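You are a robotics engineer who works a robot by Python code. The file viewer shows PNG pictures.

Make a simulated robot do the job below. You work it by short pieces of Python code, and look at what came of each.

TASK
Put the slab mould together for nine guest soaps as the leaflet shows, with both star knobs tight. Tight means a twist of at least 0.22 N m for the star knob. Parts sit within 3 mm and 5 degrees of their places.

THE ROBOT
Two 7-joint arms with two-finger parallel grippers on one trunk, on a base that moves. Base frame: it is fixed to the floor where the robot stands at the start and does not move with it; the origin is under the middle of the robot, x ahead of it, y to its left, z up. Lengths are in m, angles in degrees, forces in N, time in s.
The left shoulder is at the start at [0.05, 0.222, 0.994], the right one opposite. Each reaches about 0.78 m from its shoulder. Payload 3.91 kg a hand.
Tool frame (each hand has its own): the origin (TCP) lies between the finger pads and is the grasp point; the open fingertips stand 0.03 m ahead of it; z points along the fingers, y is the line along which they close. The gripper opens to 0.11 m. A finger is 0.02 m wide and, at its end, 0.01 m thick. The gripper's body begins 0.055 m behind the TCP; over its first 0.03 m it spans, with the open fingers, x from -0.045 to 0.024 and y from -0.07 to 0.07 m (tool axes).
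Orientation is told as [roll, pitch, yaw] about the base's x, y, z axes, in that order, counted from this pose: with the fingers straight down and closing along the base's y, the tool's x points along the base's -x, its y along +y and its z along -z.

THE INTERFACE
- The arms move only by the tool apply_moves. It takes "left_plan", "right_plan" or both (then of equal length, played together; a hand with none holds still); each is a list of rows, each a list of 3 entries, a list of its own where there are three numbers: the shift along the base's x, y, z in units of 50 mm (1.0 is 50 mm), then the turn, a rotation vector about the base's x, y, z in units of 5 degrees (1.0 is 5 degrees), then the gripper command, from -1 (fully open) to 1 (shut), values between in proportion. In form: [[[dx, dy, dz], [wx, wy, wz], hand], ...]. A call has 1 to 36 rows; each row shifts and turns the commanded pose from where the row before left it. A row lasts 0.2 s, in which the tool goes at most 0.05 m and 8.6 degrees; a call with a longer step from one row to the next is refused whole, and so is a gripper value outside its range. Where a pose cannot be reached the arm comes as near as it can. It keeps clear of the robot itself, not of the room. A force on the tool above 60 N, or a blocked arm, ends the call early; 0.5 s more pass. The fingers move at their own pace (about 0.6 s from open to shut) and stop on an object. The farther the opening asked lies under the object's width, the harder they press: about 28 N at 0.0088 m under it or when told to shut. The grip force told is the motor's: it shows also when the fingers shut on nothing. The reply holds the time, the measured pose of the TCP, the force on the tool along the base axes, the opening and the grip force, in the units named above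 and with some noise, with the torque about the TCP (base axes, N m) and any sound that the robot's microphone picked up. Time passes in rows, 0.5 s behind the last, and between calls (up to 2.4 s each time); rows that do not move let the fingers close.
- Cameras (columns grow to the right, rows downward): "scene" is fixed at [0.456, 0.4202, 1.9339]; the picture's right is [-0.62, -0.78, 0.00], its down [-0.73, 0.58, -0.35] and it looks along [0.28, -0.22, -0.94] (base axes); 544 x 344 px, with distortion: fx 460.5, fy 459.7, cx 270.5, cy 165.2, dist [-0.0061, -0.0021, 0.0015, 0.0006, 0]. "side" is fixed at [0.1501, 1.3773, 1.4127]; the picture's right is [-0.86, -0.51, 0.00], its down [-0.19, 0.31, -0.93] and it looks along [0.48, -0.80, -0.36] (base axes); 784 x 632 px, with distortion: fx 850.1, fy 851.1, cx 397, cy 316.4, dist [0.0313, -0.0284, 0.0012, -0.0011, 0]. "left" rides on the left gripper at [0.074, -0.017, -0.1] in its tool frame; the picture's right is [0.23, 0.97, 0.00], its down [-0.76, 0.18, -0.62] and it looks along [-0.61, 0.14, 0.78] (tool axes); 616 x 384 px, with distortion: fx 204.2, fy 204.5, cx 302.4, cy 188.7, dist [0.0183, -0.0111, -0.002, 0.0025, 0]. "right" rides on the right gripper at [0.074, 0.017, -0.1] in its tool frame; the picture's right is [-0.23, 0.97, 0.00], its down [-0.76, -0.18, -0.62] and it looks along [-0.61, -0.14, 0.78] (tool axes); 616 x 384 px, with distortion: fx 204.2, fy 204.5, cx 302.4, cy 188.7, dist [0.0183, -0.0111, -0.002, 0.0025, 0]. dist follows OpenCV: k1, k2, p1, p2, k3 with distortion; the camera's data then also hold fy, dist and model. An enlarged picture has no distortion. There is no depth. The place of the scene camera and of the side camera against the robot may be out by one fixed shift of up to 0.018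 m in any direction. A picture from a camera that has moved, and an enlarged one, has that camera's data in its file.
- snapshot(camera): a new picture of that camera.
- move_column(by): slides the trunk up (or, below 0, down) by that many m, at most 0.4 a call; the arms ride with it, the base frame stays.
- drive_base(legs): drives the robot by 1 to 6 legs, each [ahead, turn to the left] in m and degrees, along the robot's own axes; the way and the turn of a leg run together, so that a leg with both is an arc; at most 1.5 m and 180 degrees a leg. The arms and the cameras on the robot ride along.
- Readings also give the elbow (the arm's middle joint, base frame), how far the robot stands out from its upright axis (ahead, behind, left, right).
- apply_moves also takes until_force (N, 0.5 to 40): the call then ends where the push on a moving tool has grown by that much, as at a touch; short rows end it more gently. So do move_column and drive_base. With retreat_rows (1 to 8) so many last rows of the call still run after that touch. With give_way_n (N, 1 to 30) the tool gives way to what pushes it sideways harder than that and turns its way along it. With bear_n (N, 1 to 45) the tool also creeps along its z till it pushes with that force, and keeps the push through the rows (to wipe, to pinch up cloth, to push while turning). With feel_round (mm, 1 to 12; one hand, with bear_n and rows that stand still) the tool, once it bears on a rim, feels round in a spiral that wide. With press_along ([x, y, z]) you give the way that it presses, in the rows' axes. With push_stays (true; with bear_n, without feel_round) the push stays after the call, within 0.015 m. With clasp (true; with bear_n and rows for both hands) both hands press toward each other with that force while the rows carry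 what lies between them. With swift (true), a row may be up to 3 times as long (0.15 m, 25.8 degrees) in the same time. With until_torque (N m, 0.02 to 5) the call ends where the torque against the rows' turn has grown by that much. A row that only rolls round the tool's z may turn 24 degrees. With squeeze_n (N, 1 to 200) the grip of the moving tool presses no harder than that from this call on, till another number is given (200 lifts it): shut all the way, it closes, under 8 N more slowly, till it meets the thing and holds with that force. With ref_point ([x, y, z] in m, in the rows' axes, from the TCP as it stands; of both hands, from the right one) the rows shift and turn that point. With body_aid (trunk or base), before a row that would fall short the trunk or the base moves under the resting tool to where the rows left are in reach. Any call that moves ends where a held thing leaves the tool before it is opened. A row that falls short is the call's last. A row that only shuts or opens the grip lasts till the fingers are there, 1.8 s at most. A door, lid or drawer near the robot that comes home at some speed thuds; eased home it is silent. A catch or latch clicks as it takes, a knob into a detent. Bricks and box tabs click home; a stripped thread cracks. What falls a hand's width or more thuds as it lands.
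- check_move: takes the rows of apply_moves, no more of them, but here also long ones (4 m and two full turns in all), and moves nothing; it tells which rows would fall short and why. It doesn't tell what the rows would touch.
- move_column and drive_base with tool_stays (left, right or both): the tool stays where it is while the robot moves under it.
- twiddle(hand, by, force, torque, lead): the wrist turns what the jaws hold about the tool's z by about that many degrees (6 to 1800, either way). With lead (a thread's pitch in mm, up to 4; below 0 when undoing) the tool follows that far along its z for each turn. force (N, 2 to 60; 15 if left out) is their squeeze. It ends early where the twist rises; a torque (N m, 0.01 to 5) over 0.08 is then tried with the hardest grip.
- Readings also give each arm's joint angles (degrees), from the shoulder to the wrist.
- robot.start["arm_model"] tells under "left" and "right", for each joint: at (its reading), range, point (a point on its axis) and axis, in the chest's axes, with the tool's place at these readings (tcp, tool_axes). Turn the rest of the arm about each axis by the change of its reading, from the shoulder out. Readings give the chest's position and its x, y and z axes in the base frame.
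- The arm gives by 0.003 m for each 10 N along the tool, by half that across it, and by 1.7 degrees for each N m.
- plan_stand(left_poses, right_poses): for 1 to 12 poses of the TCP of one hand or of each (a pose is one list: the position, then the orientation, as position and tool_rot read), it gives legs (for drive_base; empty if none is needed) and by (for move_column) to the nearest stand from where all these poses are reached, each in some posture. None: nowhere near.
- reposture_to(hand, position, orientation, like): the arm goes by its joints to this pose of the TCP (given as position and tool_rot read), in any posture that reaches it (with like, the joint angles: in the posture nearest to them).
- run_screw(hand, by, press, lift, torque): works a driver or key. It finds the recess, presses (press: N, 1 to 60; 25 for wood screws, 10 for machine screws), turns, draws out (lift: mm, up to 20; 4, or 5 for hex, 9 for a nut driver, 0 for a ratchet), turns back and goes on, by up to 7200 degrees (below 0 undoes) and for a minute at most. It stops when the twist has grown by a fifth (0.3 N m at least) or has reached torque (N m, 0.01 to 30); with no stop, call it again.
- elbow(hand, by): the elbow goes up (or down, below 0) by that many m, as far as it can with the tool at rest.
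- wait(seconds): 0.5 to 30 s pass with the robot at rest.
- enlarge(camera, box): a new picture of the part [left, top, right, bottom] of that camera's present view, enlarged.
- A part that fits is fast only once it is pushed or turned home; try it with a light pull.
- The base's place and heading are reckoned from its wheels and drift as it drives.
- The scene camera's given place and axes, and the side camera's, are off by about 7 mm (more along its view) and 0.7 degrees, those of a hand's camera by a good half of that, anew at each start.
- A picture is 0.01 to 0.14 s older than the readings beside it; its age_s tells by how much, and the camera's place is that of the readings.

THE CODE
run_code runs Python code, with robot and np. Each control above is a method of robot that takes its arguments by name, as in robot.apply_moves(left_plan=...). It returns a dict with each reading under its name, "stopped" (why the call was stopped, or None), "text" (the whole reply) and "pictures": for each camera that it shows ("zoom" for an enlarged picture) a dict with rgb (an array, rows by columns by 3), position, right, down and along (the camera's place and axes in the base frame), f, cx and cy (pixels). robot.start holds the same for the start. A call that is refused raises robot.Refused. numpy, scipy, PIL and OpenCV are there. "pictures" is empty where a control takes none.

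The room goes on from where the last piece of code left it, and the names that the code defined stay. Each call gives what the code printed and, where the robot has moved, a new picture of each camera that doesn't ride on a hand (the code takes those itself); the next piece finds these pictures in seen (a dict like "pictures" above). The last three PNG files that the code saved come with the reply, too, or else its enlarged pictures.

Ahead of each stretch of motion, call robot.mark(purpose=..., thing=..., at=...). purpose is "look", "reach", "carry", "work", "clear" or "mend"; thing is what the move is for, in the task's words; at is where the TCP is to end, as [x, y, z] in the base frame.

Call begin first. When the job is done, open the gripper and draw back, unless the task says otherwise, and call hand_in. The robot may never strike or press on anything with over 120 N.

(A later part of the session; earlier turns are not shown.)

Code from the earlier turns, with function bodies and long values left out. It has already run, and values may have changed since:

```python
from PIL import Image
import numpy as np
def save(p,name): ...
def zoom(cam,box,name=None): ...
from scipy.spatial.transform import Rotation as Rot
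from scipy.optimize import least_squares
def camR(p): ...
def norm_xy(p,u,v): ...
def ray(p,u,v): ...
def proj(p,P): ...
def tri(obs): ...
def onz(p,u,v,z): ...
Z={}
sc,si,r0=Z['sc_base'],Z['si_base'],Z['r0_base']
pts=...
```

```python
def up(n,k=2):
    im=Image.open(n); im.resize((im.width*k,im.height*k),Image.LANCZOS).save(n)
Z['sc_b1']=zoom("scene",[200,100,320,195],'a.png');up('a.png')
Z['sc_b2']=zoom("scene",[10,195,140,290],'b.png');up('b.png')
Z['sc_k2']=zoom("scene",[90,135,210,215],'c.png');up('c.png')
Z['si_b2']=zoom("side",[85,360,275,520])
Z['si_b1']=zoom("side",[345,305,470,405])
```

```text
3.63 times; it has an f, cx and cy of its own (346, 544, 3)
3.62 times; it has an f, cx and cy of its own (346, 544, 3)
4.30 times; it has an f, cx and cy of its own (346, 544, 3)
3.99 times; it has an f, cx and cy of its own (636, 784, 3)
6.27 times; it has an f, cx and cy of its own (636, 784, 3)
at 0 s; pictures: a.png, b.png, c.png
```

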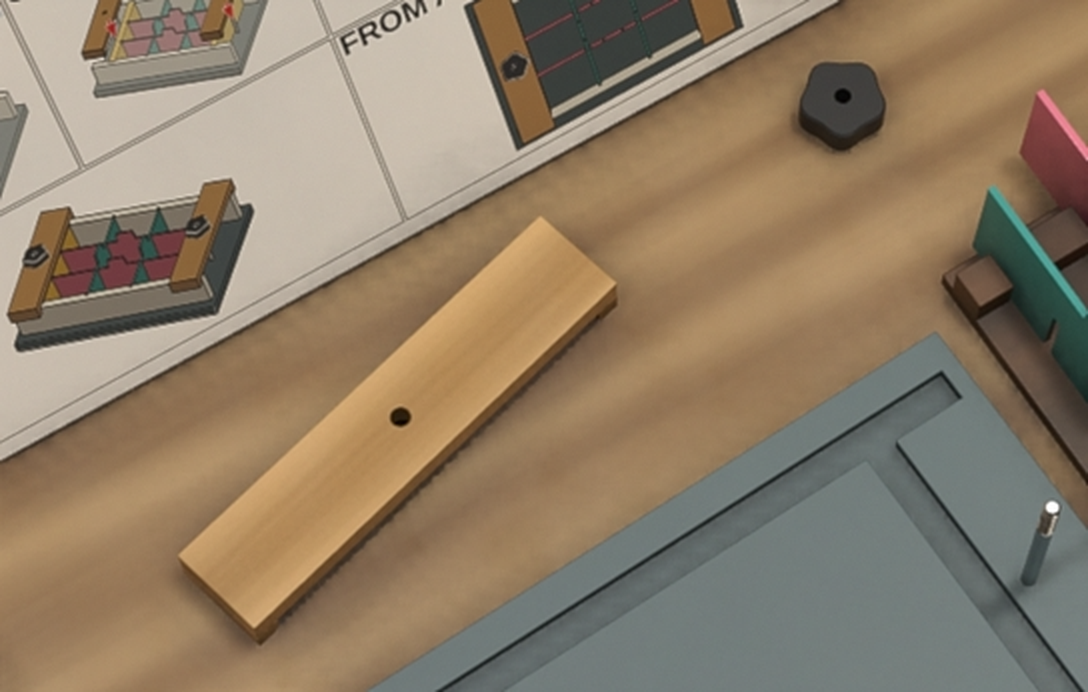

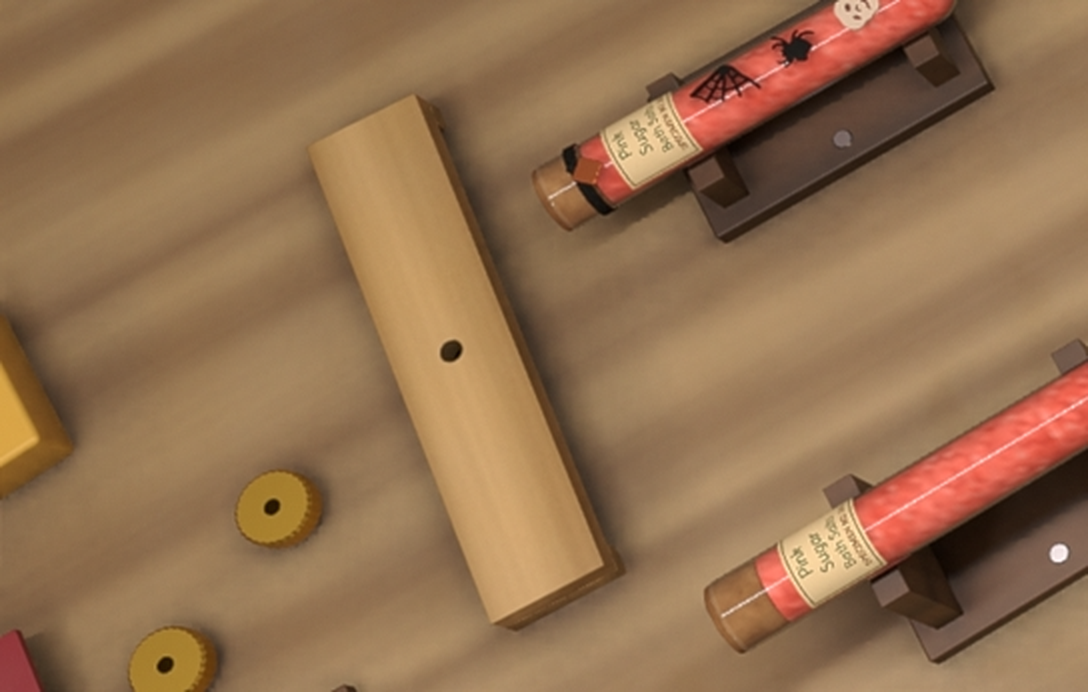

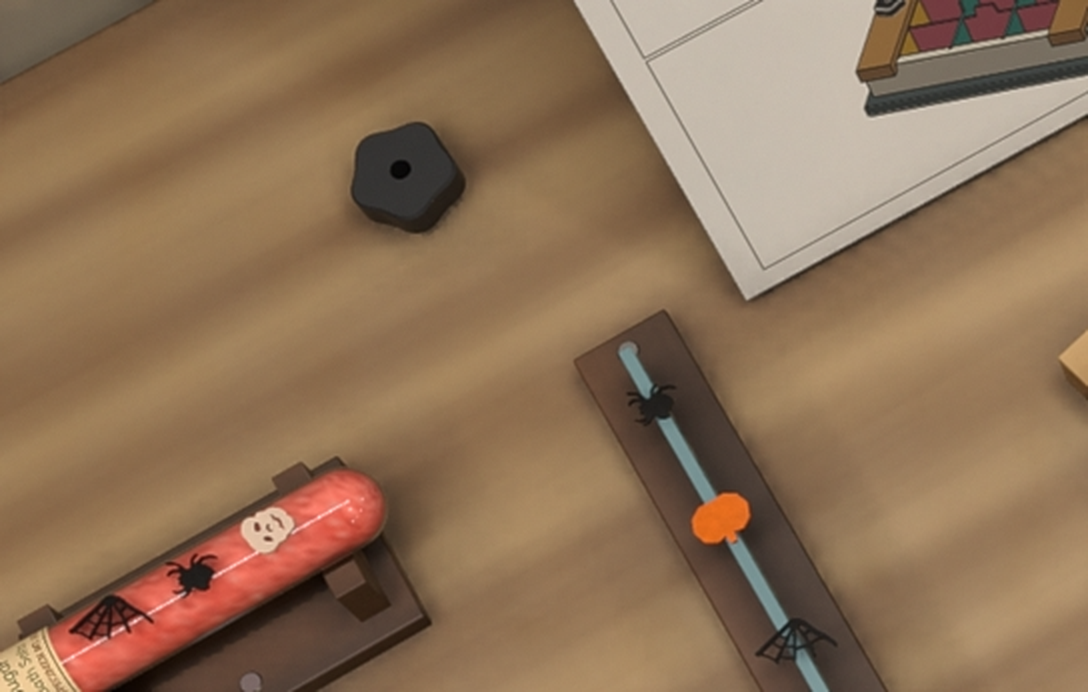

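```python
OBS=[]  # (cam,key,name,u,v)
STAND={} # key->stand index
def add(cam,key,d,k=1,stand=0):
    STAND[key]=stand
    for n,(U,V) in d.items():
        OBS[:]=[o for o in OBS if not(o[1]==key and o[2]==n)]
        OBS.append((cam,key,n,(U+.5)/k-.5,(V+.5)/k-.5))
add('scene','sc_base',dict(NL=(207,334),NR=(452,169),FL=(96,168),sLtop=(171,213),iNL=(235,279),iNR=(393,176),iFL=(155,162)))
add('side','si_base',dict(NL=(430,505),FL=(40,383),sLtop=(268,257),iNL=(432,442),iNR=(629,294),iFL=(156,359)))
add('right','r0_base',dict(NL=(491,62),NR=(52,120),FL=(341,284),sLtop=(464,245),iNL=(387,110),iNR=(116,146),iFL=(311,265)))
add('scene','sc_r1',dict(G1f=(257,224),G1n=(537,602),G1tf=(383,359),G1tn=(423,413),P1f=(315,109),P1n=(683,602),P1tf=(485,297),P1tn=(524,351),P1nbot=(644,658),G1nbot=(503,658),Y1fg=(436,103),Y1fb=(466,87),Y1ng=(725,484),Y1nb=(757,465),Y1nbot=(692,548),G2f=(552,49),G2n=(837,416),G2tf=(684,178),G2tn=(724,232),KR=(80,115),FR=(191,394),iFR=(109,547),sRtop=(328,603),gFRo=(200,440),gFRi=(223,471)),2)
add('scene','sc_r2',dict(W1fg=(267,269),W1fb=(301,251),W2fg=(588,84),W2fb=(621,66),P2f=(475,313),Y2fg=(615,304),Y2fb=(648,286),P2tf=(680,514),P2tn=(728,576)),2)
add('scene','sc_r3',dict(W1ng=(558,545),W1nb=(593,523),W2ng=(893,335),W2nb=(926,314),Y2ng=(635,226),Y2nb=(670,206),P2n=(590,356),W2nbot=(821,417),W1nbot=(502,619)),2)
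add('side','si_r1',dict(W2fg=(624,121),W2fb=(657,104),W1fg=(301,279),W1fb=(337,261),Y2fg=(826,237),Y2fb=(858,220),Y1fg=(385,466),Y1fb=(421,448),Y1ng=(1218,662),Y1nb=(1251,641),P1f=(173,534),P1n=(1255,795),G1f=(171,627),G1n=(1006,834),G2f=(525,441),G2n=(1337,627),P2f=(628,300),G1tf=(522,615),G1tn=(647,644),P1tf=(642,549),P1tn=(766,577),G2tf=(870,424),G2tn=(990,450),P2tf=(1082,307),P2tn=(1199,331),P1nbot=(1224,1091),G1nbot=(977,1133),FR=(174,942),NR=(1333,1240),iFR=(160,1087),sRtop=(668,678),gFRo=(227,977),gFRi=(300,995)),2)
add('side','si_r2',dict(W1ng=(1059,612),W1nb=(1089,592),W1nbot=(1028,938),W2ng=(1339,424),W2nb=(1366,405),W2nbot=(1307,737),Y2ng=(899,409),Y2nb=(929,391),P2n=(942,529)),2)
add('right','r0_r',dict(W2nb=(133,223),W2ng=(175,220),W1nb=(551,181),W1ng=(595,177),Y2nb=(293,393),Y2ng=(332,390),Y1nb=(814,345),Y1ng=(856,342),P2n=(429,302),G2n=(689,343),W1nbot=(560,85),W2nbot=(181,124),Y1nbot=(803,239)),2)
add('scene','sc_b1',dict(B1h=(400,417),B1a=(179,556),B1b=(256,628),B1c=(617,286),B1d=(541,216)),2)
add('side','si_b1',dict(B1h=(298,345.5),B1a=(92,463),B1b=(225,487),B1c=(487,239),B1d=(364,220),KR=(645,126)))
add('scene','sc_b2',dict(B2h=(451,351),B2a=(309,147),B2b=(415,95),B2c=(604,564),B2d=(494,622)),2)
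add('side','si_b2',dict(B2h=(268,431),B2a=(67,365),B2b=(167,323),B2c=(485,504),B2d=(386,555),KL=(585,96.5)))
add('scene','sc_k2',dict(KL=(400,169)),2)
CAMS=['scene','side','left','right']
CAL={c:np.zeros(6) for c in CAMS}; SD={0:np.zeros(3)}; PT={}
def corr(p,cam,stand=None,cal=None,sd=None):
    e=(cal or CAL)[cam]; R=camR(p); pos=np.array(p['position'],float)+R@e[:3]; R=R@Rot.from_rotvec(e[3:]).as_matrix()
    if stand is not None and cam in('left','right'):
        s=(sd or SD)[stand]; Rz=Rot.from_rotvec([0,0,s[2]]).as_matrix(); pos=Rz@pos+[s[0],s[1],0]; R=Rz@R
    q=dict(p); q.update(position=pos,right=R[:,0],down=R[:,1],along=R[:,2]); return q
def BA(cur=0,verbose=True):
    names=sorted({o[2] for o in OBS}); names=[n for n in names if len({o[1] for o in OBS if o[2]==n})>1]
    for n in names:
        if n not in PT: PT[n]=tri([(corr(Z[o[1]],o[0]),o[3],o[4]) for o in OBS if o[2]==n])[0]
    stands=sorted(set(STAND.values())|{cur})
    for s in stands: SD.setdefault(s,np.zeros(3))
    keys=sorted({o[1] for o in OBS}); G={}
    for k in keys:
        oo=[o for o in OBS if o[1]==k and o[2] in names]
        if oo: G[k]=(oo[0][0],[names.index(o[2]) for o in oo],np.array([[o[3],o[4]] for o in oo]))
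    def unpack(x):
        cal={c:x[6*i:6*i+6] for i,c in enumerate(CAMS)}; sd={s:x[24+3*i:27+3*i] for i,s in enumerate(stands)}
        return cal,sd,x[24+3*len(stands):].reshape(-1,3)
    def res(x,rep=False):
        cal,sd,P=unpack(x); out=[]
        for k,(c,idx,uv) in G.items():
            e=proj(corr(Z[k],c,STAND[k],cal,sd),P[idx])-uv
            if rep: 
                j=np.argmax(np.linalg.norm(e,axis=1)); print(k,'rms %.2f'%np.sqrt((e**2).mean()),'worst',names[idx[j]],e[j])
            out.append(e.ravel()/0.7)
        for c in CAMS:
            s=(0.012,0.012) if c in('scene','side') else (0.003,0.006)
            out+= [cal[c][:3]/s[0],cal[c][3:]/s[1]]
        for s in stands: out.append(sd[s]/(1e-5 if s==cur else 0.02))
        return np.concatenate(out)
    x0=np.concatenate([CAL[c] for c in CAMS]+[SD[s] for s in stands]+[PT[n] for n in names])
    r=least_squares(res,x0,x_scale=1e-3,loss='soft_l1',f_scale=2)
    cal,sd,P=unpack(r.x); CAL.update(cal); SD.update(sd); PT.update(dict(zip(names,P)))
    if verbose: res(r.x,True); print(CAL,SD)
BA()
for n in sorted(PT): print(n,PT[n])
```

```text
r0_base rms 0.68 worst iFL [-1.4441 -0.7268]
r0_r rms 0.29 worst Y1ng [ 0.2362 -0.7475]
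sc_b1 rms 0.33 worst B1b [-0.7521 -0.3817]
sc_b2 rms 0.30 worst B2a [-0.5847 -0.265 ]
sc_base rms 1.96 worst iFL [-4.4539  4.7962]
sc_k2 rms 0.23 worst KL [0.2881 0.1446]
sc_r1 rms 0.44 worst P1tn [1.3454 0.6436]
sc_r2 rms 0.11 worst W2fg [0.2072 0.1227]
sc_r3 rms 0.29 worst W2ng [-0.7051 -0.0647]
si_b1 rms 0.11 worst B1b [0.2784 0.0744]
si_b2 rms 0.15 worst B2a [0.2894 0.1447]
si_base rms 0.43 worst iFL [ 0.0413 -1.0389]
si_r1 rms 0.18 worst P1tn [-0.6413 -0.0794]
si_r2 rms 0.18 worst W2nb [0.4302 0.0977]
{'scene': array([ 0.0065, -0.0089, -0.0128,  0.0036, -0.0052,  0.0039]), 'side': array([ 0.0033, -0.01  ,  0.0002,  0.0068, -0.0009,  0.0015]), 'left': array([ 0.,  0.,  0.,  0.,  0., -0.]), 'right': array([ 0.0008, -0.0009,  0.0011,  0.0015, -0.0061, -0.0043])} {0: array([0., 0., 0.])}
B1a [0.8706 0.293  0.8207]
B1b [0.8319 0.2877 0.8207]
B1c [0.8551 0.105  0.8218]
B1d [0.8949 0.1089 0.8209]
B1h [0.8634 0.1987 0.8211]
B2a [1.0515 0.6848 0.8206]
B2b [1.0439 0.6461 0.8212]
B2c [0.8619 0.6768 0.8203]
B2d [0.8686 0.7151 0.8198]
B2h [0.9566 0.6811 0.8211]
FL [0.7916 0.3065 0.8191]
FR [0.7672 0.0247 0.8213]
G1f [ 0.7881 -0.0155  0.8562]
G1n [0.6434 0.0005 0.8559]
G1nbot [0.6441 0.0027 0.8081]
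G1tf [ 0.7265 -0.0095  0.8718]
G1tn [ 0.7053 -0.0074  0.8718]
G2f [ 0.7764 -0.1263  0.8557]
G2n [ 0.6312 -0.1095  0.8559]
G2tf [ 0.7142 -0.1199  0.8717]
G2tn [ 0.6929 -0.117   0.8721]
KL [1.0498 0.4152 0.8163]
KR [ 0.8644 -0.0123  0.8164]
NL [0.6    0.3221 0.8193]
NR [0.5757 0.0405 0.8202]
P1f [ 0.8066 -0.0552  0.856 ]
P1n [ 0.6167 -0.0327  0.8563]
P1nbot [ 0.6173 -0.0306  0.8086]
P1tf [ 0.7226 -0.0467  0.8716]
P1tn [ 0.7012 -0.0442  0.8718]
P2f [ 0.7902 -0.2015  0.8562]
P2n [ 0.6006 -0.18    0.856 ]
P2tf [ 0.7061 -0.1932  0.8717]
P2tn [ 0.6846 -0.19    0.8722]
W1fb [ 0.8321 -0.173   0.8643]
W1fg [ 0.8338 -0.162   0.8639]
W1nb [ 0.5657 -0.1429  0.8636]
W1nbot [ 0.5671 -0.1325  0.8085]
W1ng [ 0.5669 -0.1315  0.8636]
W2fb [ 0.82   -0.283   0.8645]
W2fg [ 0.8216 -0.272   0.864 ]
W2nb [ 0.5533 -0.2528  0.8637]
W2nbot [ 0.5546 -0.2421  0.8085]
W2ng [ 0.5546 -0.2417  0.8636]
Y1fb [ 0.7806 -0.0929  0.8639]
Y1fg [ 0.7821 -0.0822  0.8638]
Y1nb [ 0.6338 -0.0765  0.8637]
Y1nbot [ 0.6346 -0.0658  0.8095]
Y1ng [ 0.635  -0.0651  0.8637]
Y2fb [ 0.7642 -0.2398  0.8641]
Y2fg [ 0.7657 -0.229   0.8638]
Y2nb [ 0.6173 -0.2231  0.8638]
Y2ng [ 0.6188 -0.2119  0.8637]
gFRi [0.7417 0.0337 0.821 ]
gFRo [0.7543 0.0327 0.8209]
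iFL [0.7568 0.2663 0.8235]
iFR [0.7445 0.0772 0.821 ]
iNL [0.6227 0.2706 0.8191]
iNR [0.6066 0.0889 0.8201]
sLtop [0.6931 0.2867 0.8934]
sRtop [0.6737 0.0617 0.8948]
at 0 s; pictures: none, as the robot has not moved
```

```python
OBS[:]=[o for o in OBS if not(o[1]=='sc_base' and o[2]=='iFL')]; BA(verbose=False)
S0=robot.start['pictures']
s=corr(S0['scene'],'scene')
for uv in [(457,153),(340,12),(300,254),(175,337),(0,190)]: print('table',onz(s,*uv,0.80))
print('leaflet',[onz(s,*uv,0.80) for uv in [(173,169),(305,96)]])
s2=corr(S0['side'],'side')
print(tri([(s,120,76),(s2,228,224)]),tri([(s,279,0),(s2,387,183)]))
print('leg', onz(s2,435,565,0), tri([(s,375,218),(s2,598,632)]))
RP=[[0.687,-0.262,0.87,0,0,-6.5],[0.687,-0.262,0.98,0,0,-6.5],[0.605,0.18,0.88,0,0,-95],[0.76,0.167,0.88,0,0,-95],[0.69,0.27,0.88,0,0,175],[0.864,-0.012,0.835,0,0,0],[0.674,0.062,0.92,0,0,-90]]
LP=[[0.957,0.681,0.84,0,0,-10],[1.05,0.415,0.835,0,0,0],[0.693,0.287,0.92,0,0,0],[0.863,0.199,0.84,0,0,97]]
for a,b in [(None,RP),(LP,None),(LP,RP)]:
    kw={}
    if a: kw['left_poses']=a
    if b: kw['right_poses']=b
    r=robot.plan_stand(**kw); print(r['text'])
z=zoom('scene',[370,225,544,344],'a.png');up('a.png')
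z=zoom('side',[640,20,784,632],'b.png')
```

```text
table [ 0.5158 -0.2687  0.8   ]
table [ 1.0623 -0.3346  0.8   ]
table [0.5713 0.2355 0.8   ]
table [0.6051 0.5882 0.8   ]
table [1.1932 0.7443 0.8   ]
leaflet [array([0.9561, 0.3548, 0.8   ]), array([ 0.9052, -0.0622,  0.8   ])]
(array([1.0985, 0.3358, 1.0648]), [0.0001, 0.0001]) (array([ 1.0387, -0.0712,  1.0668]), [0.0001, 0.0001])
leg [ 1.0349 -0.3     0.    ] (array([ 0.5672, -0.2272,  0.0438]), [0.0011, 0.0011])
legs: [[0.0, 21.8], [0.4039, 0.0], [0.0, -21.8]]
by: 0.0
legs: [[0.0, 33.7], [0.5408, 0.0], [0.0, -63.7]]
by: -0.1
legs: [[0.0, 33.7], [0.5408, 0.0], [0.0, -63.7]]
by: -0.1
2.89 times; it has an f, cx and cy of its own (346, 544, 3)
1.05 times; it has an f, cx and cy of its own (636, 784, 3)
at 0 s; pictures: scene, side, a.png, b.png
```

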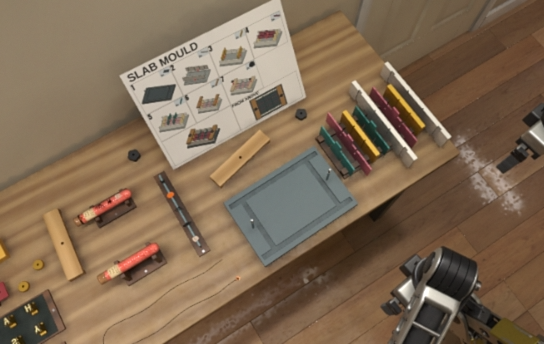

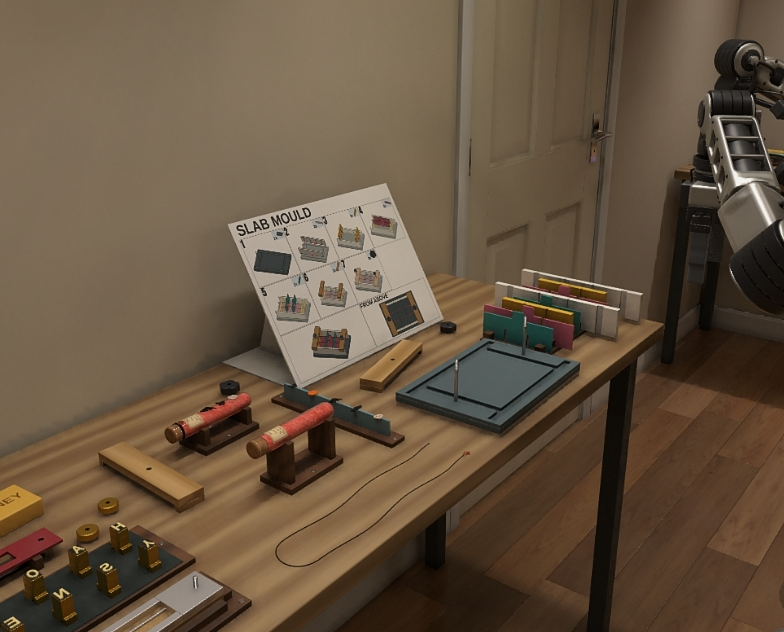

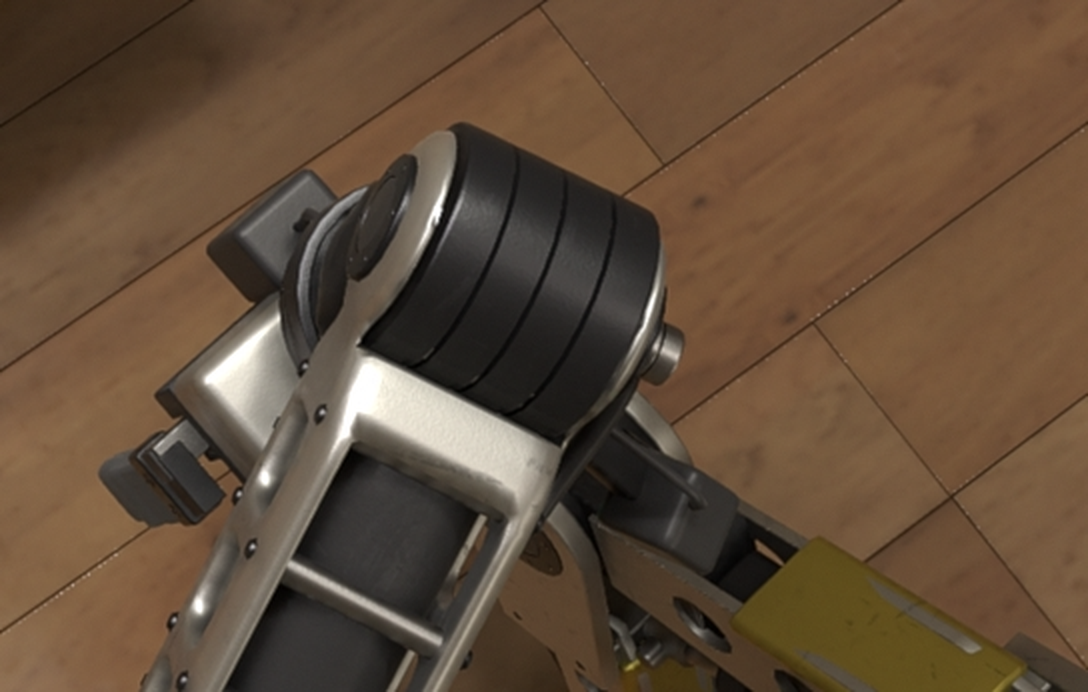

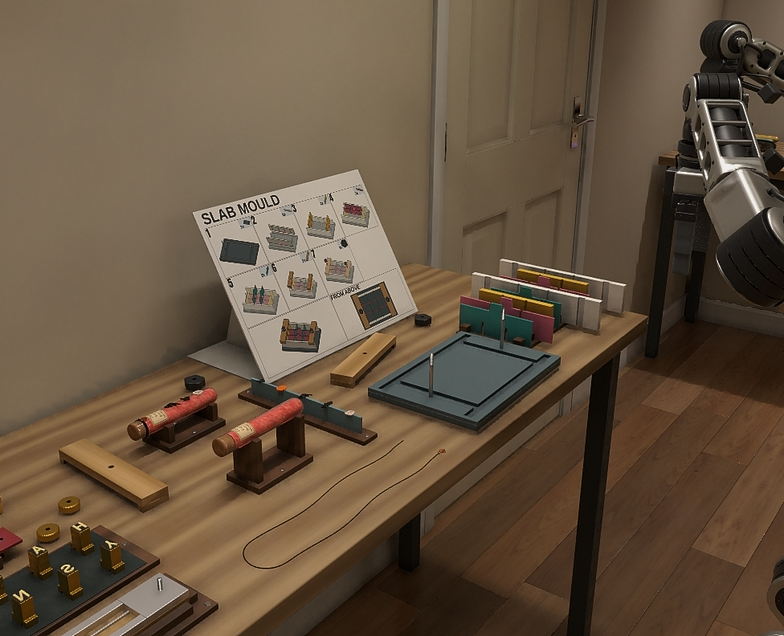

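```python
AM=robot.start['arm_model']
def rv(a,t):
    a=np.asarray(a,float);a=a/np.linalg.norm(a);K=np.array([[0,-a[2],a[1]],[a[2],0,-a[0]],[-a[1],a[0],0]]);return np.eye(3)+np.sin(t)*K+(1-np.cos(t))*K@K
def FK(h,q):
    m=AM[h]; R=np.eye(3); t=np.zeros(3); P=[];A=[]
    for i in range(7):
        p=np.array(m['point'][i]); Ri=rv(m['axis'][i],np.radians(q[i]-m['at'][i]))
        P.append(R@p+t);A.append(R@np.array(m['axis'][i]))
        t=t+R@(p-Ri@p); R=R@Ri
    return R@np.array(m['tcp'])+t, R@np.array(m['tool_axes']).T, np.array(P),np.array(A)
R0=np.diag([-1.,1,-1])
def toolR(rpy): return Rot.from_euler('xyz',rpy,degrees=True).as_matrix()@R0
def IK(h,p,R,q0,it=200):
    q=np.array(q0,float); lo,hi=np.array(AM[h]['range']).T; mid=(lo+hi)/2
    for k in range(it):
        t,Rr,P,A=FK(h,q); e=np.concatenate([p-t,0.2*Rot.from_matrix(R@Rr.T).as_rotvec()])
        J=np.vstack([np.cross(A,t-P).T,0.2*A.T]); Ji=J.T@np.linalg.inv(J@J.T+1e-4*np.eye(6))
        u=(q-mid)/((hi-lo)/2); dq=Ji@e+(np.eye(7)-Ji@J)@(-0.3*u**5)*(k<it-15)
        dq=dq*min(1,0.2/np.abs(dq).max()) if np.abs(dq).max()>0 else dq
        q=np.clip(q+np.degrees(dq),np.r_[lo[:6],-1000],np.r_[hi[:6],1000])
    return q,np.linalg.norm(e),P[3]
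def tochest(stand,pose):
    x,y,hd,z=stand; Rz=rv([0,0,1],np.radians(hd)); return Rz.T@(np.array(pose[:3])-[x,y,z]),Rz.T@toolR(pose[3:])
RP=[[0.687,-0.262,0.875,0,0,-6.5],[0.687,-0.262,0.99,0,0,-6.5],[0.715,-0.008,0.885,0,0,-6.5],[0.69,0.2,0.89,0,0,-5],[0.69,0.2,0.99,0,0,-5],[0.605,0.18,0.88,0,0,-95],[0.76,0.167,0.88,0,0,-95],[0.69,0.27,0.88,0,0,175],[0.69,0.27,0.99,0,0,175],[0.76,0.167,0.88,0,0,85]]
for st in [(0.28,0.2,-6,1.1),(0.28,0.2,-6,1.2),(0.36,0.26,-20,1.1)]:
    print(st); q=np.array([60,30,-50,90,-30,60,-100.])
    for ps in RP:
        q,e,el=IK('right',*tochest(st,ps),q,80); print(ps,np.round(q),round(e,4),np.round(el,2))
```

```text
(0.28, 0.2, -6, 1.1)
[0.687, -0.262, 0.875, 0, 0, -6.5] [  84.   69.  -89.   88.  -92.   86. -160.] 0.0 [ 0.18 -0.49 -0.01]
[0.687, -0.262, 0.99, 0, 0, -6.5] [ 105.   68.  -96.   86.  -85.   99. -161.] 0.0 [ 0.18 -0.49  0.03]
[0.715, -0.008, 0.885, 0, 0, -6.5] [  93.   40.  -99.   99.  -89.   83. -120.] 0.0 [ 0.29 -0.4   0.01]
[0.69, 0.2, 0.89, 0, 0, -5] [  96.    6. -100.   89.  -84.   80.  -99.] 0.0 [ 0.35 -0.24  0.03]
[0.69, 0.2, 0.99, 0, 0, -5] [ 110.    6.  -98.   87.  -70.   85. -103.] 0.0 [ 0.33 -0.24  0.1 ]
[0.605, 0.18, 0.88, 0, 0, -95] [  97.   12. -102.  111.  -88.   78.    7.] 0.0 [ 0.34 -0.27  0.03]
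[0.76, 0.167, 0.88, 0, 0, -95] [  92.    6. -100.   73.  -85.   82.  -25.] 0.0 [ 0.35 -0.24  0.01]
[0.69, 0.27, 0.88, 0, 0, 175] [ 93.  -7. -99.  76. -85.  81.  81.] 0.0 [ 0.34 -0.17  0.01]
[0.69, 0.27, 0.99, 0, 0, 175] [110.  -7. -98.  74. -68.  85.  78.] 0.0 [ 0.33 -0.17  0.1 ]
[0.76, 0.167, 0.88, 0, 0, 85] [  95.    6. -104.   73.  -81.   79.  155.] 0.0 [ 0.35 -0.23  0.02]
(0.28, 0.2, -6, 1.2)
[0.687, -0.262, 0.875, 0, 0, -6.5] [  70.   65.  -88.   82.  -96.   73. -161.] 0.0 [ 0.19 -0.48 -0.05]
[0.687, -0.262, 0.99, 0, 0, -6.5] [  87.   69.  -90.   88.  -91.   87. -160.] 0.0 [ 0.17 -0.49 -0.01]
[0.715, -0.008, 0.885, 0, 0, -6.5] [  79.   38.  -98.   94. -100.   76. -121.] 0.0 [ 0.29 -0.39 -0.05]
[0.69, 0.2, 0.89, 0, 0, -5] [  81.    5. -102.   84.  -98.   77. -100.] 0.0 [ 0.34 -0.23 -0.05]
[0.69, 0.2, 0.99, 0, 0, -5] [  96.    6. -100.   89.  -84.   80.  -99.] 0.0 [ 0.35 -0.24  0.03]
[0.605, 0.18, 0.88, 0, 0, -95] [  80.   12. -105.  106. -105.   77.    6.] 0.0 [ 0.34 -0.27 -0.06]
[0.76, 0.167, 0.88, 0, 0, -95] [ 79.   5. -99.  67. -97.  77. -27.] 0.0 [ 0.34 -0.23 -0.06]
[0.69, 0.27, 0.88, 0, 0, 175] [  77.   -8. -100.   70.  -99.   78.   79.] 0.0 [ 0.33 -0.16 -0.07]
[0.69, 0.27, 0.99, 0, 0, 175] [ 95.  -7. -99.  76. -83.  82.  81.] 0.0 [ 0.34 -0.17  0.02]
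[0.76, 0.167, 0.88, 0, 0, 85] [  76.    5.  -94.   67. -101.   80.  153.] 0.0 [ 0.34 -0.23 -0.07]
(0.36, 0.26, -20, 1.1)
[0.687, -0.262, 0.875, 0, 0, -6.5] [  87.   60.  -93.   83.  -91.   85. -171.] 0.0 [ 0.21 -0.47 -0.01]
[0.687, -0.262, 0.99, 0, 0, -6.5] [ 105.   59.  -96.   81.  -84.   97. -171.] 0.0 [ 0.21 -0.47  0.04]
[0.715, -0.008, 0.885, 0, 0, -6.5] [  94.   37.  -99.  105.  -89.   82. -126.] 0.0 [ 0.3  -0.39  0.01]
[0.69, 0.2, 0.89, 0, 0, -5] [  98.    5. -101.  103.  -85.   78.  -98.] 0.0 [ 0.35 -0.23  0.04]
[0.69, 0.2, 0.99, 0, 0, -5] [ 112.    5.  -96.  101.  -69.   82. -102.] 0.0 [ 0.33 -0.23  0.11]
[0.605, 0.18, 0.88, 0, 0, -95] [  99.   11. -103.  124.  -89.   76.    7.] 0.0 [ 0.34 -0.26  0.04]
[0.76, 0.167, 0.88, 0, 0, -95] [  94.    5. -101.   88.  -85.   80.  -23.] 0.0 [ 0.35 -0.23  0.02]
[0.69, 0.27, 0.88, 0, 0, 175] [  95.   -8. -100.   93.  -85.   79.   86.] 0.0 [ 0.34 -0.16  0.02]
[0.69, 0.27, 0.99, 0, 0, 175] [114.  -7. -96.  92. -66.  81.  81.] 0.0 [ 0.32 -0.16  0.12]
[0.76, 0.167, 0.88, 0, 0, 85] [  99.    4. -106.   88.  -80.   75.  156.] 0.0 [ 0.35 -0.22  0.04]
at 0 s; pictures: none, as the robot has not moved
```

```python
robot.mark(purpose="reach",thing="long wall of the slab mould",at=[0.70,-0.152,0.875])
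r=robot.drive_base(legs=[[0.05,42],[0.235,0],[0.05,-42]]); print(r['text'])
r=robot.move_column(by=0.16); print(r['text']); LAST=r
```

```text
time_s: 5.7
left_position: [0.6295, 0.3588, 1.0832]
left_tool_rot: [0.0, 0.0, -0.3]
left_contact_force: [0.4, -0.4, -0.5]
left_moment: [-0.01, -0.02, 0.01]
left_gripper_width: 0.1099
left_grasp_force: 0.1
left_joint angles: [125.7, 37.6, -82.6, 93.8, -57.1, 115.2, -114.2]
left_elbow: [0.5088, 0.5849, 1.1437]
right_position: [0.6819, 0.0067, 1.1316]
right_tool_rot: [0.0, 0.0, -0.5]
right_contact_force: [0.4, -0.3, -0.1]
right_moment: [0.06, 0.01, -0.02]
right_gripper_width: 0.1101
right_grasp_force: 0.0
right_joint angles: [137.5, 30.7, -101.4, 71.5, -54.3, 115.2, -135.1]
right_elbow: [0.491, -0.156, 1.1897]
trunk travel left (down, up): [-0.236, 0.246]
robot x, y, heading: [0.2583, 0.198, -0.0]
stands out: [0.473, 0.293, 0.453, 0.425]
chest position: [0.2576, 0.1993, 0.9931]
chest axes: [[1.0, -0.006, 0.0002], [0.006, 1.0, -0.0001], [-0.0002, 0.0001, 1.0]]
time_s: 8.2
left_position: [0.6288, 0.3585, 1.242]
left_tool_rot: [0.0, 0.0, -0.2]
left_contact_force: [0.2, -0.5, 0.0]
left_moment: [0.05, -0.04, 0.01]
left_gripper_width: 0.1099
left_grasp_force: 0.2
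left_joint angles: [125.6, 37.7, -82.5, 94.0, -57.1, 115.2, -114.1]
left_elbow: [0.5064, 0.5853, 1.3006]
right_position: [0.6809, 0.0094, 1.2902]
right_tool_rot: [0.0, 0.1, -0.5]
right_contact_force: [-0.4, 0.4, 0.0]
right_moment: [0.03, 0.0, 0.04]
right_gripper_width: 0.1101
right_grasp_force: 0.0
right_joint angles: [137.7, 30.7, -101.6, 71.5, -54.2, 115.1, -135.1]
right_elbow: [0.4908, -0.1612, 1.3464]
trunk travel left (down, up): [-0.396, 0.086]
robot x, y, heading: [0.2584, 0.198, -0.1]
stands out: [0.474, 0.293, 0.454, 0.426]
chest position: [0.2592, 0.1993, 1.1543]
chest axes: [[1.0, -0.0063, -0.0001], [0.0063, 1.0, 0.0], [0.0001, 0.0, 1.0]]
at 8 s; pictures: scene, side
```

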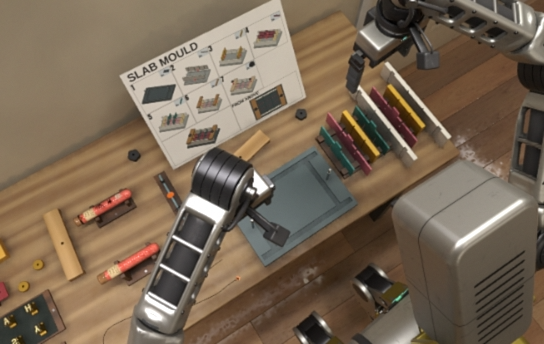

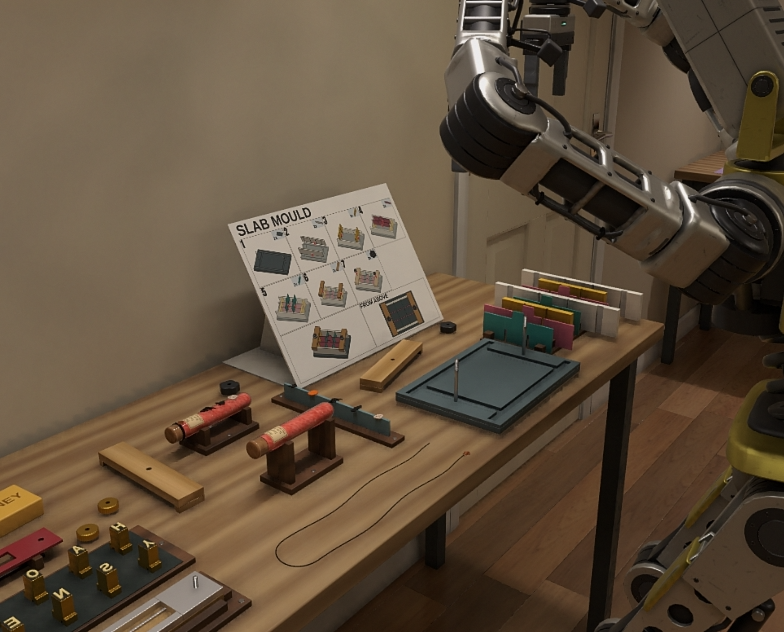

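```python
def snap(c,name=None,key=None):
    p=robot.snapshot(camera=c)['pictures'][c]
    if name: save(p,name)
    if key: Z[key]=p
    return p
for i in range(4):
    p=snap('right'); print(p['position'],p['right'],p['along'],p['age_s'])
snap('left','a.png');up('a.png');snap('right','b.png');up('b.png')
print(robot.snapshot(camera='right').keys())
```

```text
[0.6102 0.0258 1.3909] [0.2357 0.9718 0.0003] [ 0.603  -0.146  -0.7843] 0.03
[0.6102 0.0258 1.3909] [0.2357 0.9718 0.0003] [ 0.603  -0.146  -0.7843] 0.03
[0.6102 0.0258 1.3909] [0.2357 0.9718 0.0003] [ 0.603  -0.146  -0.7843] 0.03
[0.6102 0.0258 1.3909] [0.2357 0.9718 0.0003] [ 0.603  -0.146  -0.7843] 0.03
dict_keys(['stopped', 'text', 'taken', 'pictures'])
at 8 s; pictures: a.png, b.png
```

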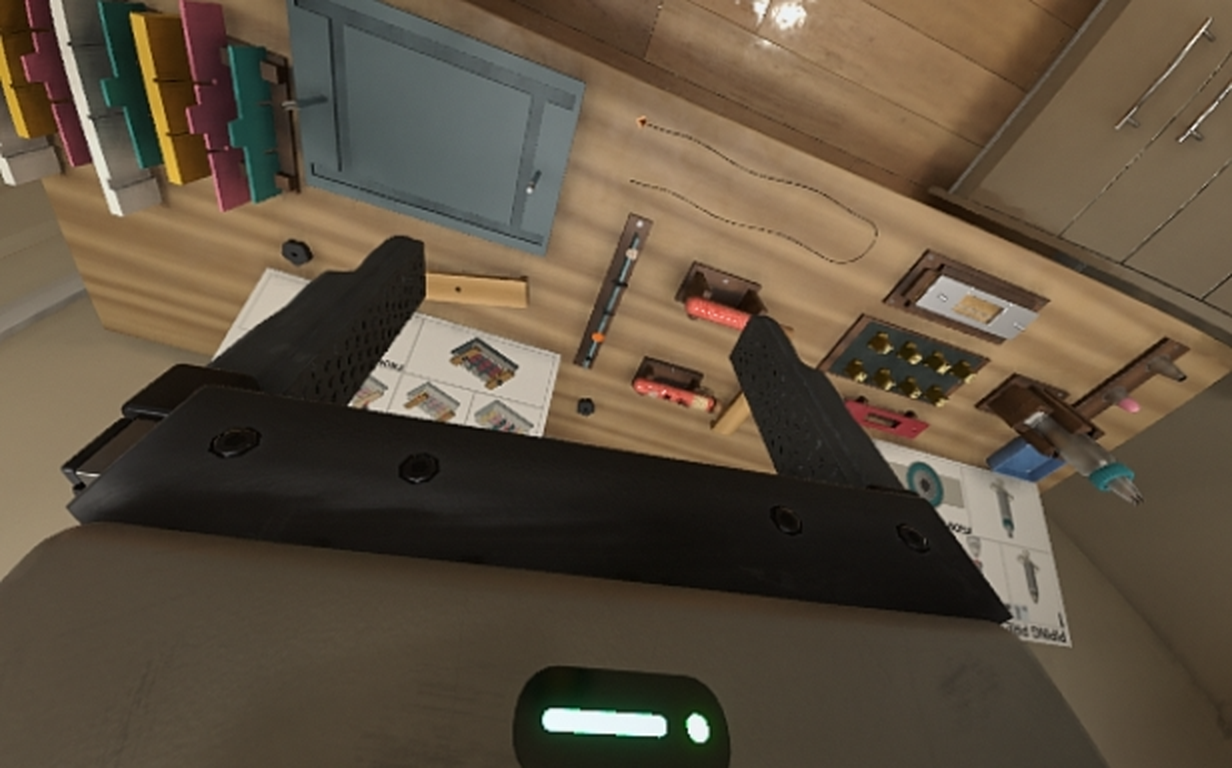

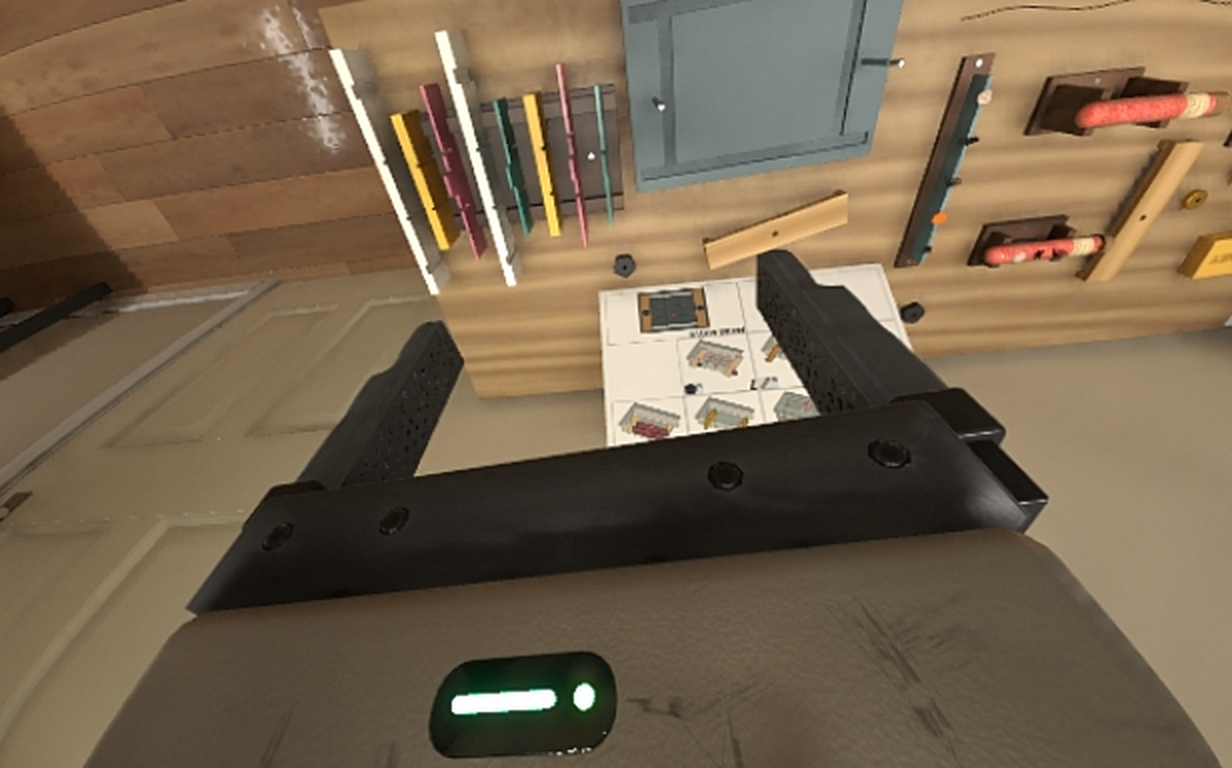

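```python
Z['r1_r']=zoom('right',[150,5,330,155],'a.png');up('a.png')
Z['r1_b']=zoom('right',[295,0,475,145],'b.png');up('b.png')
Z['l1_b']=zoom('left',[130,0,305,135],'c.png');up('c.png')
Z['l1_r']=zoom('left',[0,0,160,115]); Z['r1_k']=zoom('right',[440,60,616,170]); Z['l1_k']=zoom('left',[205,120,385,225])
for k in ['r1_r','l1_b']: print({a:b for a,b in Z[k].items() if a!='rgb'})
```

```text
2.59 times; it has an f, cx and cy of its own (385, 616, 3)
2.69 times; it has an f, cx and cy of its own (385, 616, 3)
2.86 times; it has an f, cx and cy of its own (385, 616, 3)
2.93 times; it has an f, cx and cy of its own (385, 616, 3)
3.31 times; it has an f, cx and cy of its own (385, 616, 3)
3.43 times; it has an f, cx and cy of its own (385, 616, 3)
{'position': array([0.6102, 0.0258, 1.3909]), 'right': array([0.2357, 0.9718, 0.0003]), 'down': array([ 0.7621, -0.1851,  0.6203]), 'along': array([ 0.603 , -0.146 , -0.7843]), 'f': 528.4, 'cx': 469.4, 'cy': 471.1, 'age_s': 0.03}
{'position': array([0.5549, 0.3418, 1.3417]), 'right': array([-0.2232,  0.9747, -0.0006]), 'down': array([0.7628, 0.1751, 0.6225]), 'along': array([ 0.6069,  0.1385, -0.7826]), 'f': 584.5, 'cx': 551.8, 'cy': 536.8, 'age_s': 0.02}
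at 8 s; pictures: a.png, b.png, c.png
```

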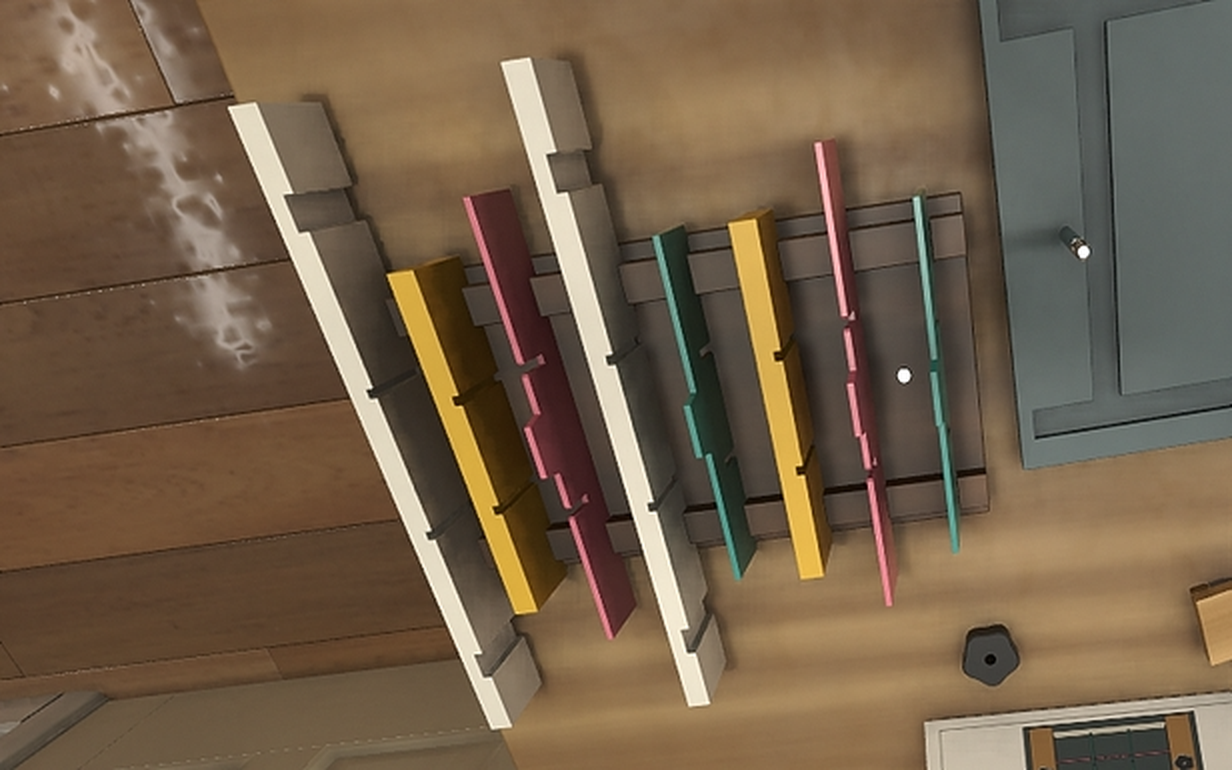

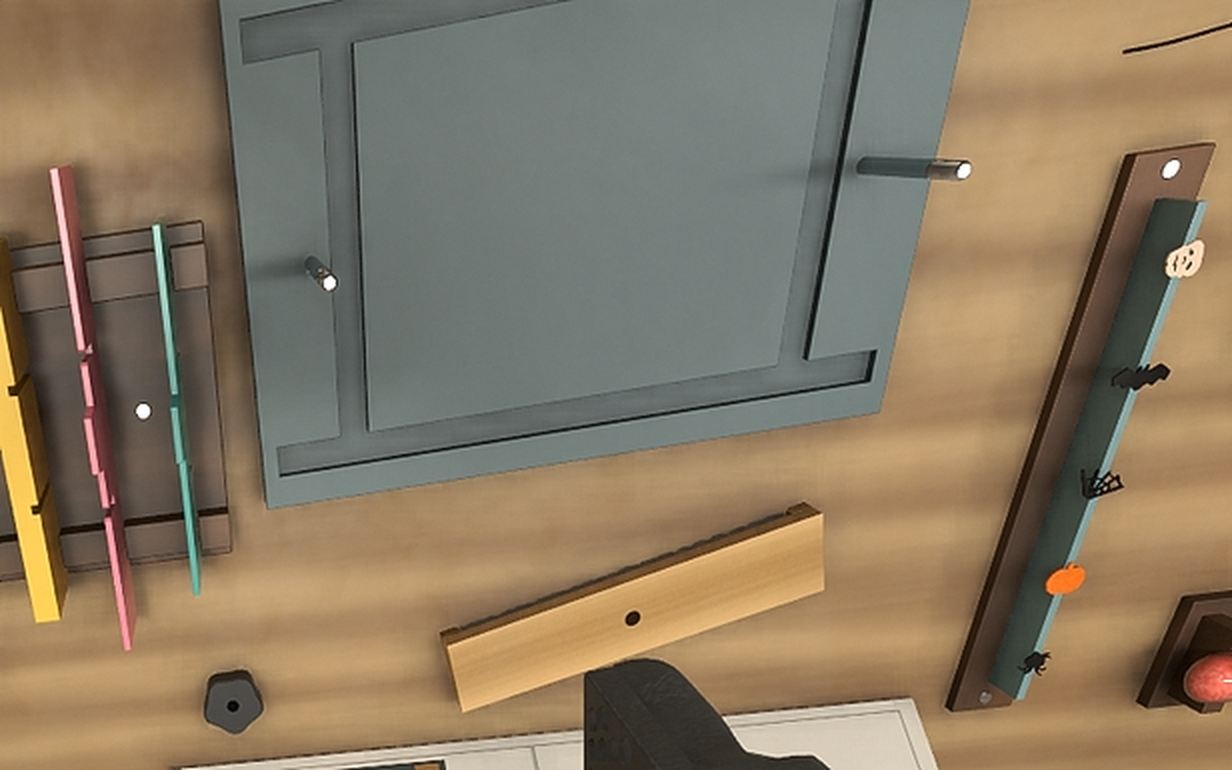

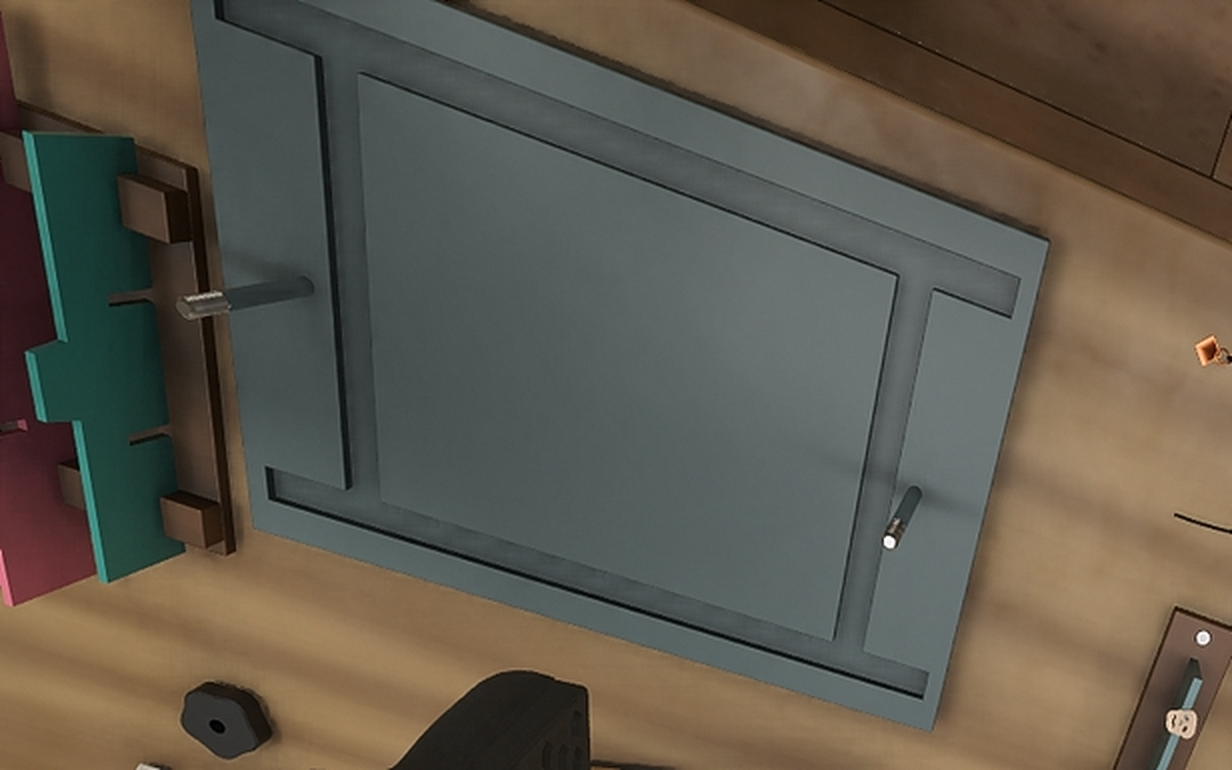

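```python
for n,k in zip('abc',['l1_r','r1_k','l1_k']): save(Z[k],n+'.png');up(n+'.png')
```

```text
at 8 s; pictures: a.png, b.png, c.png
```

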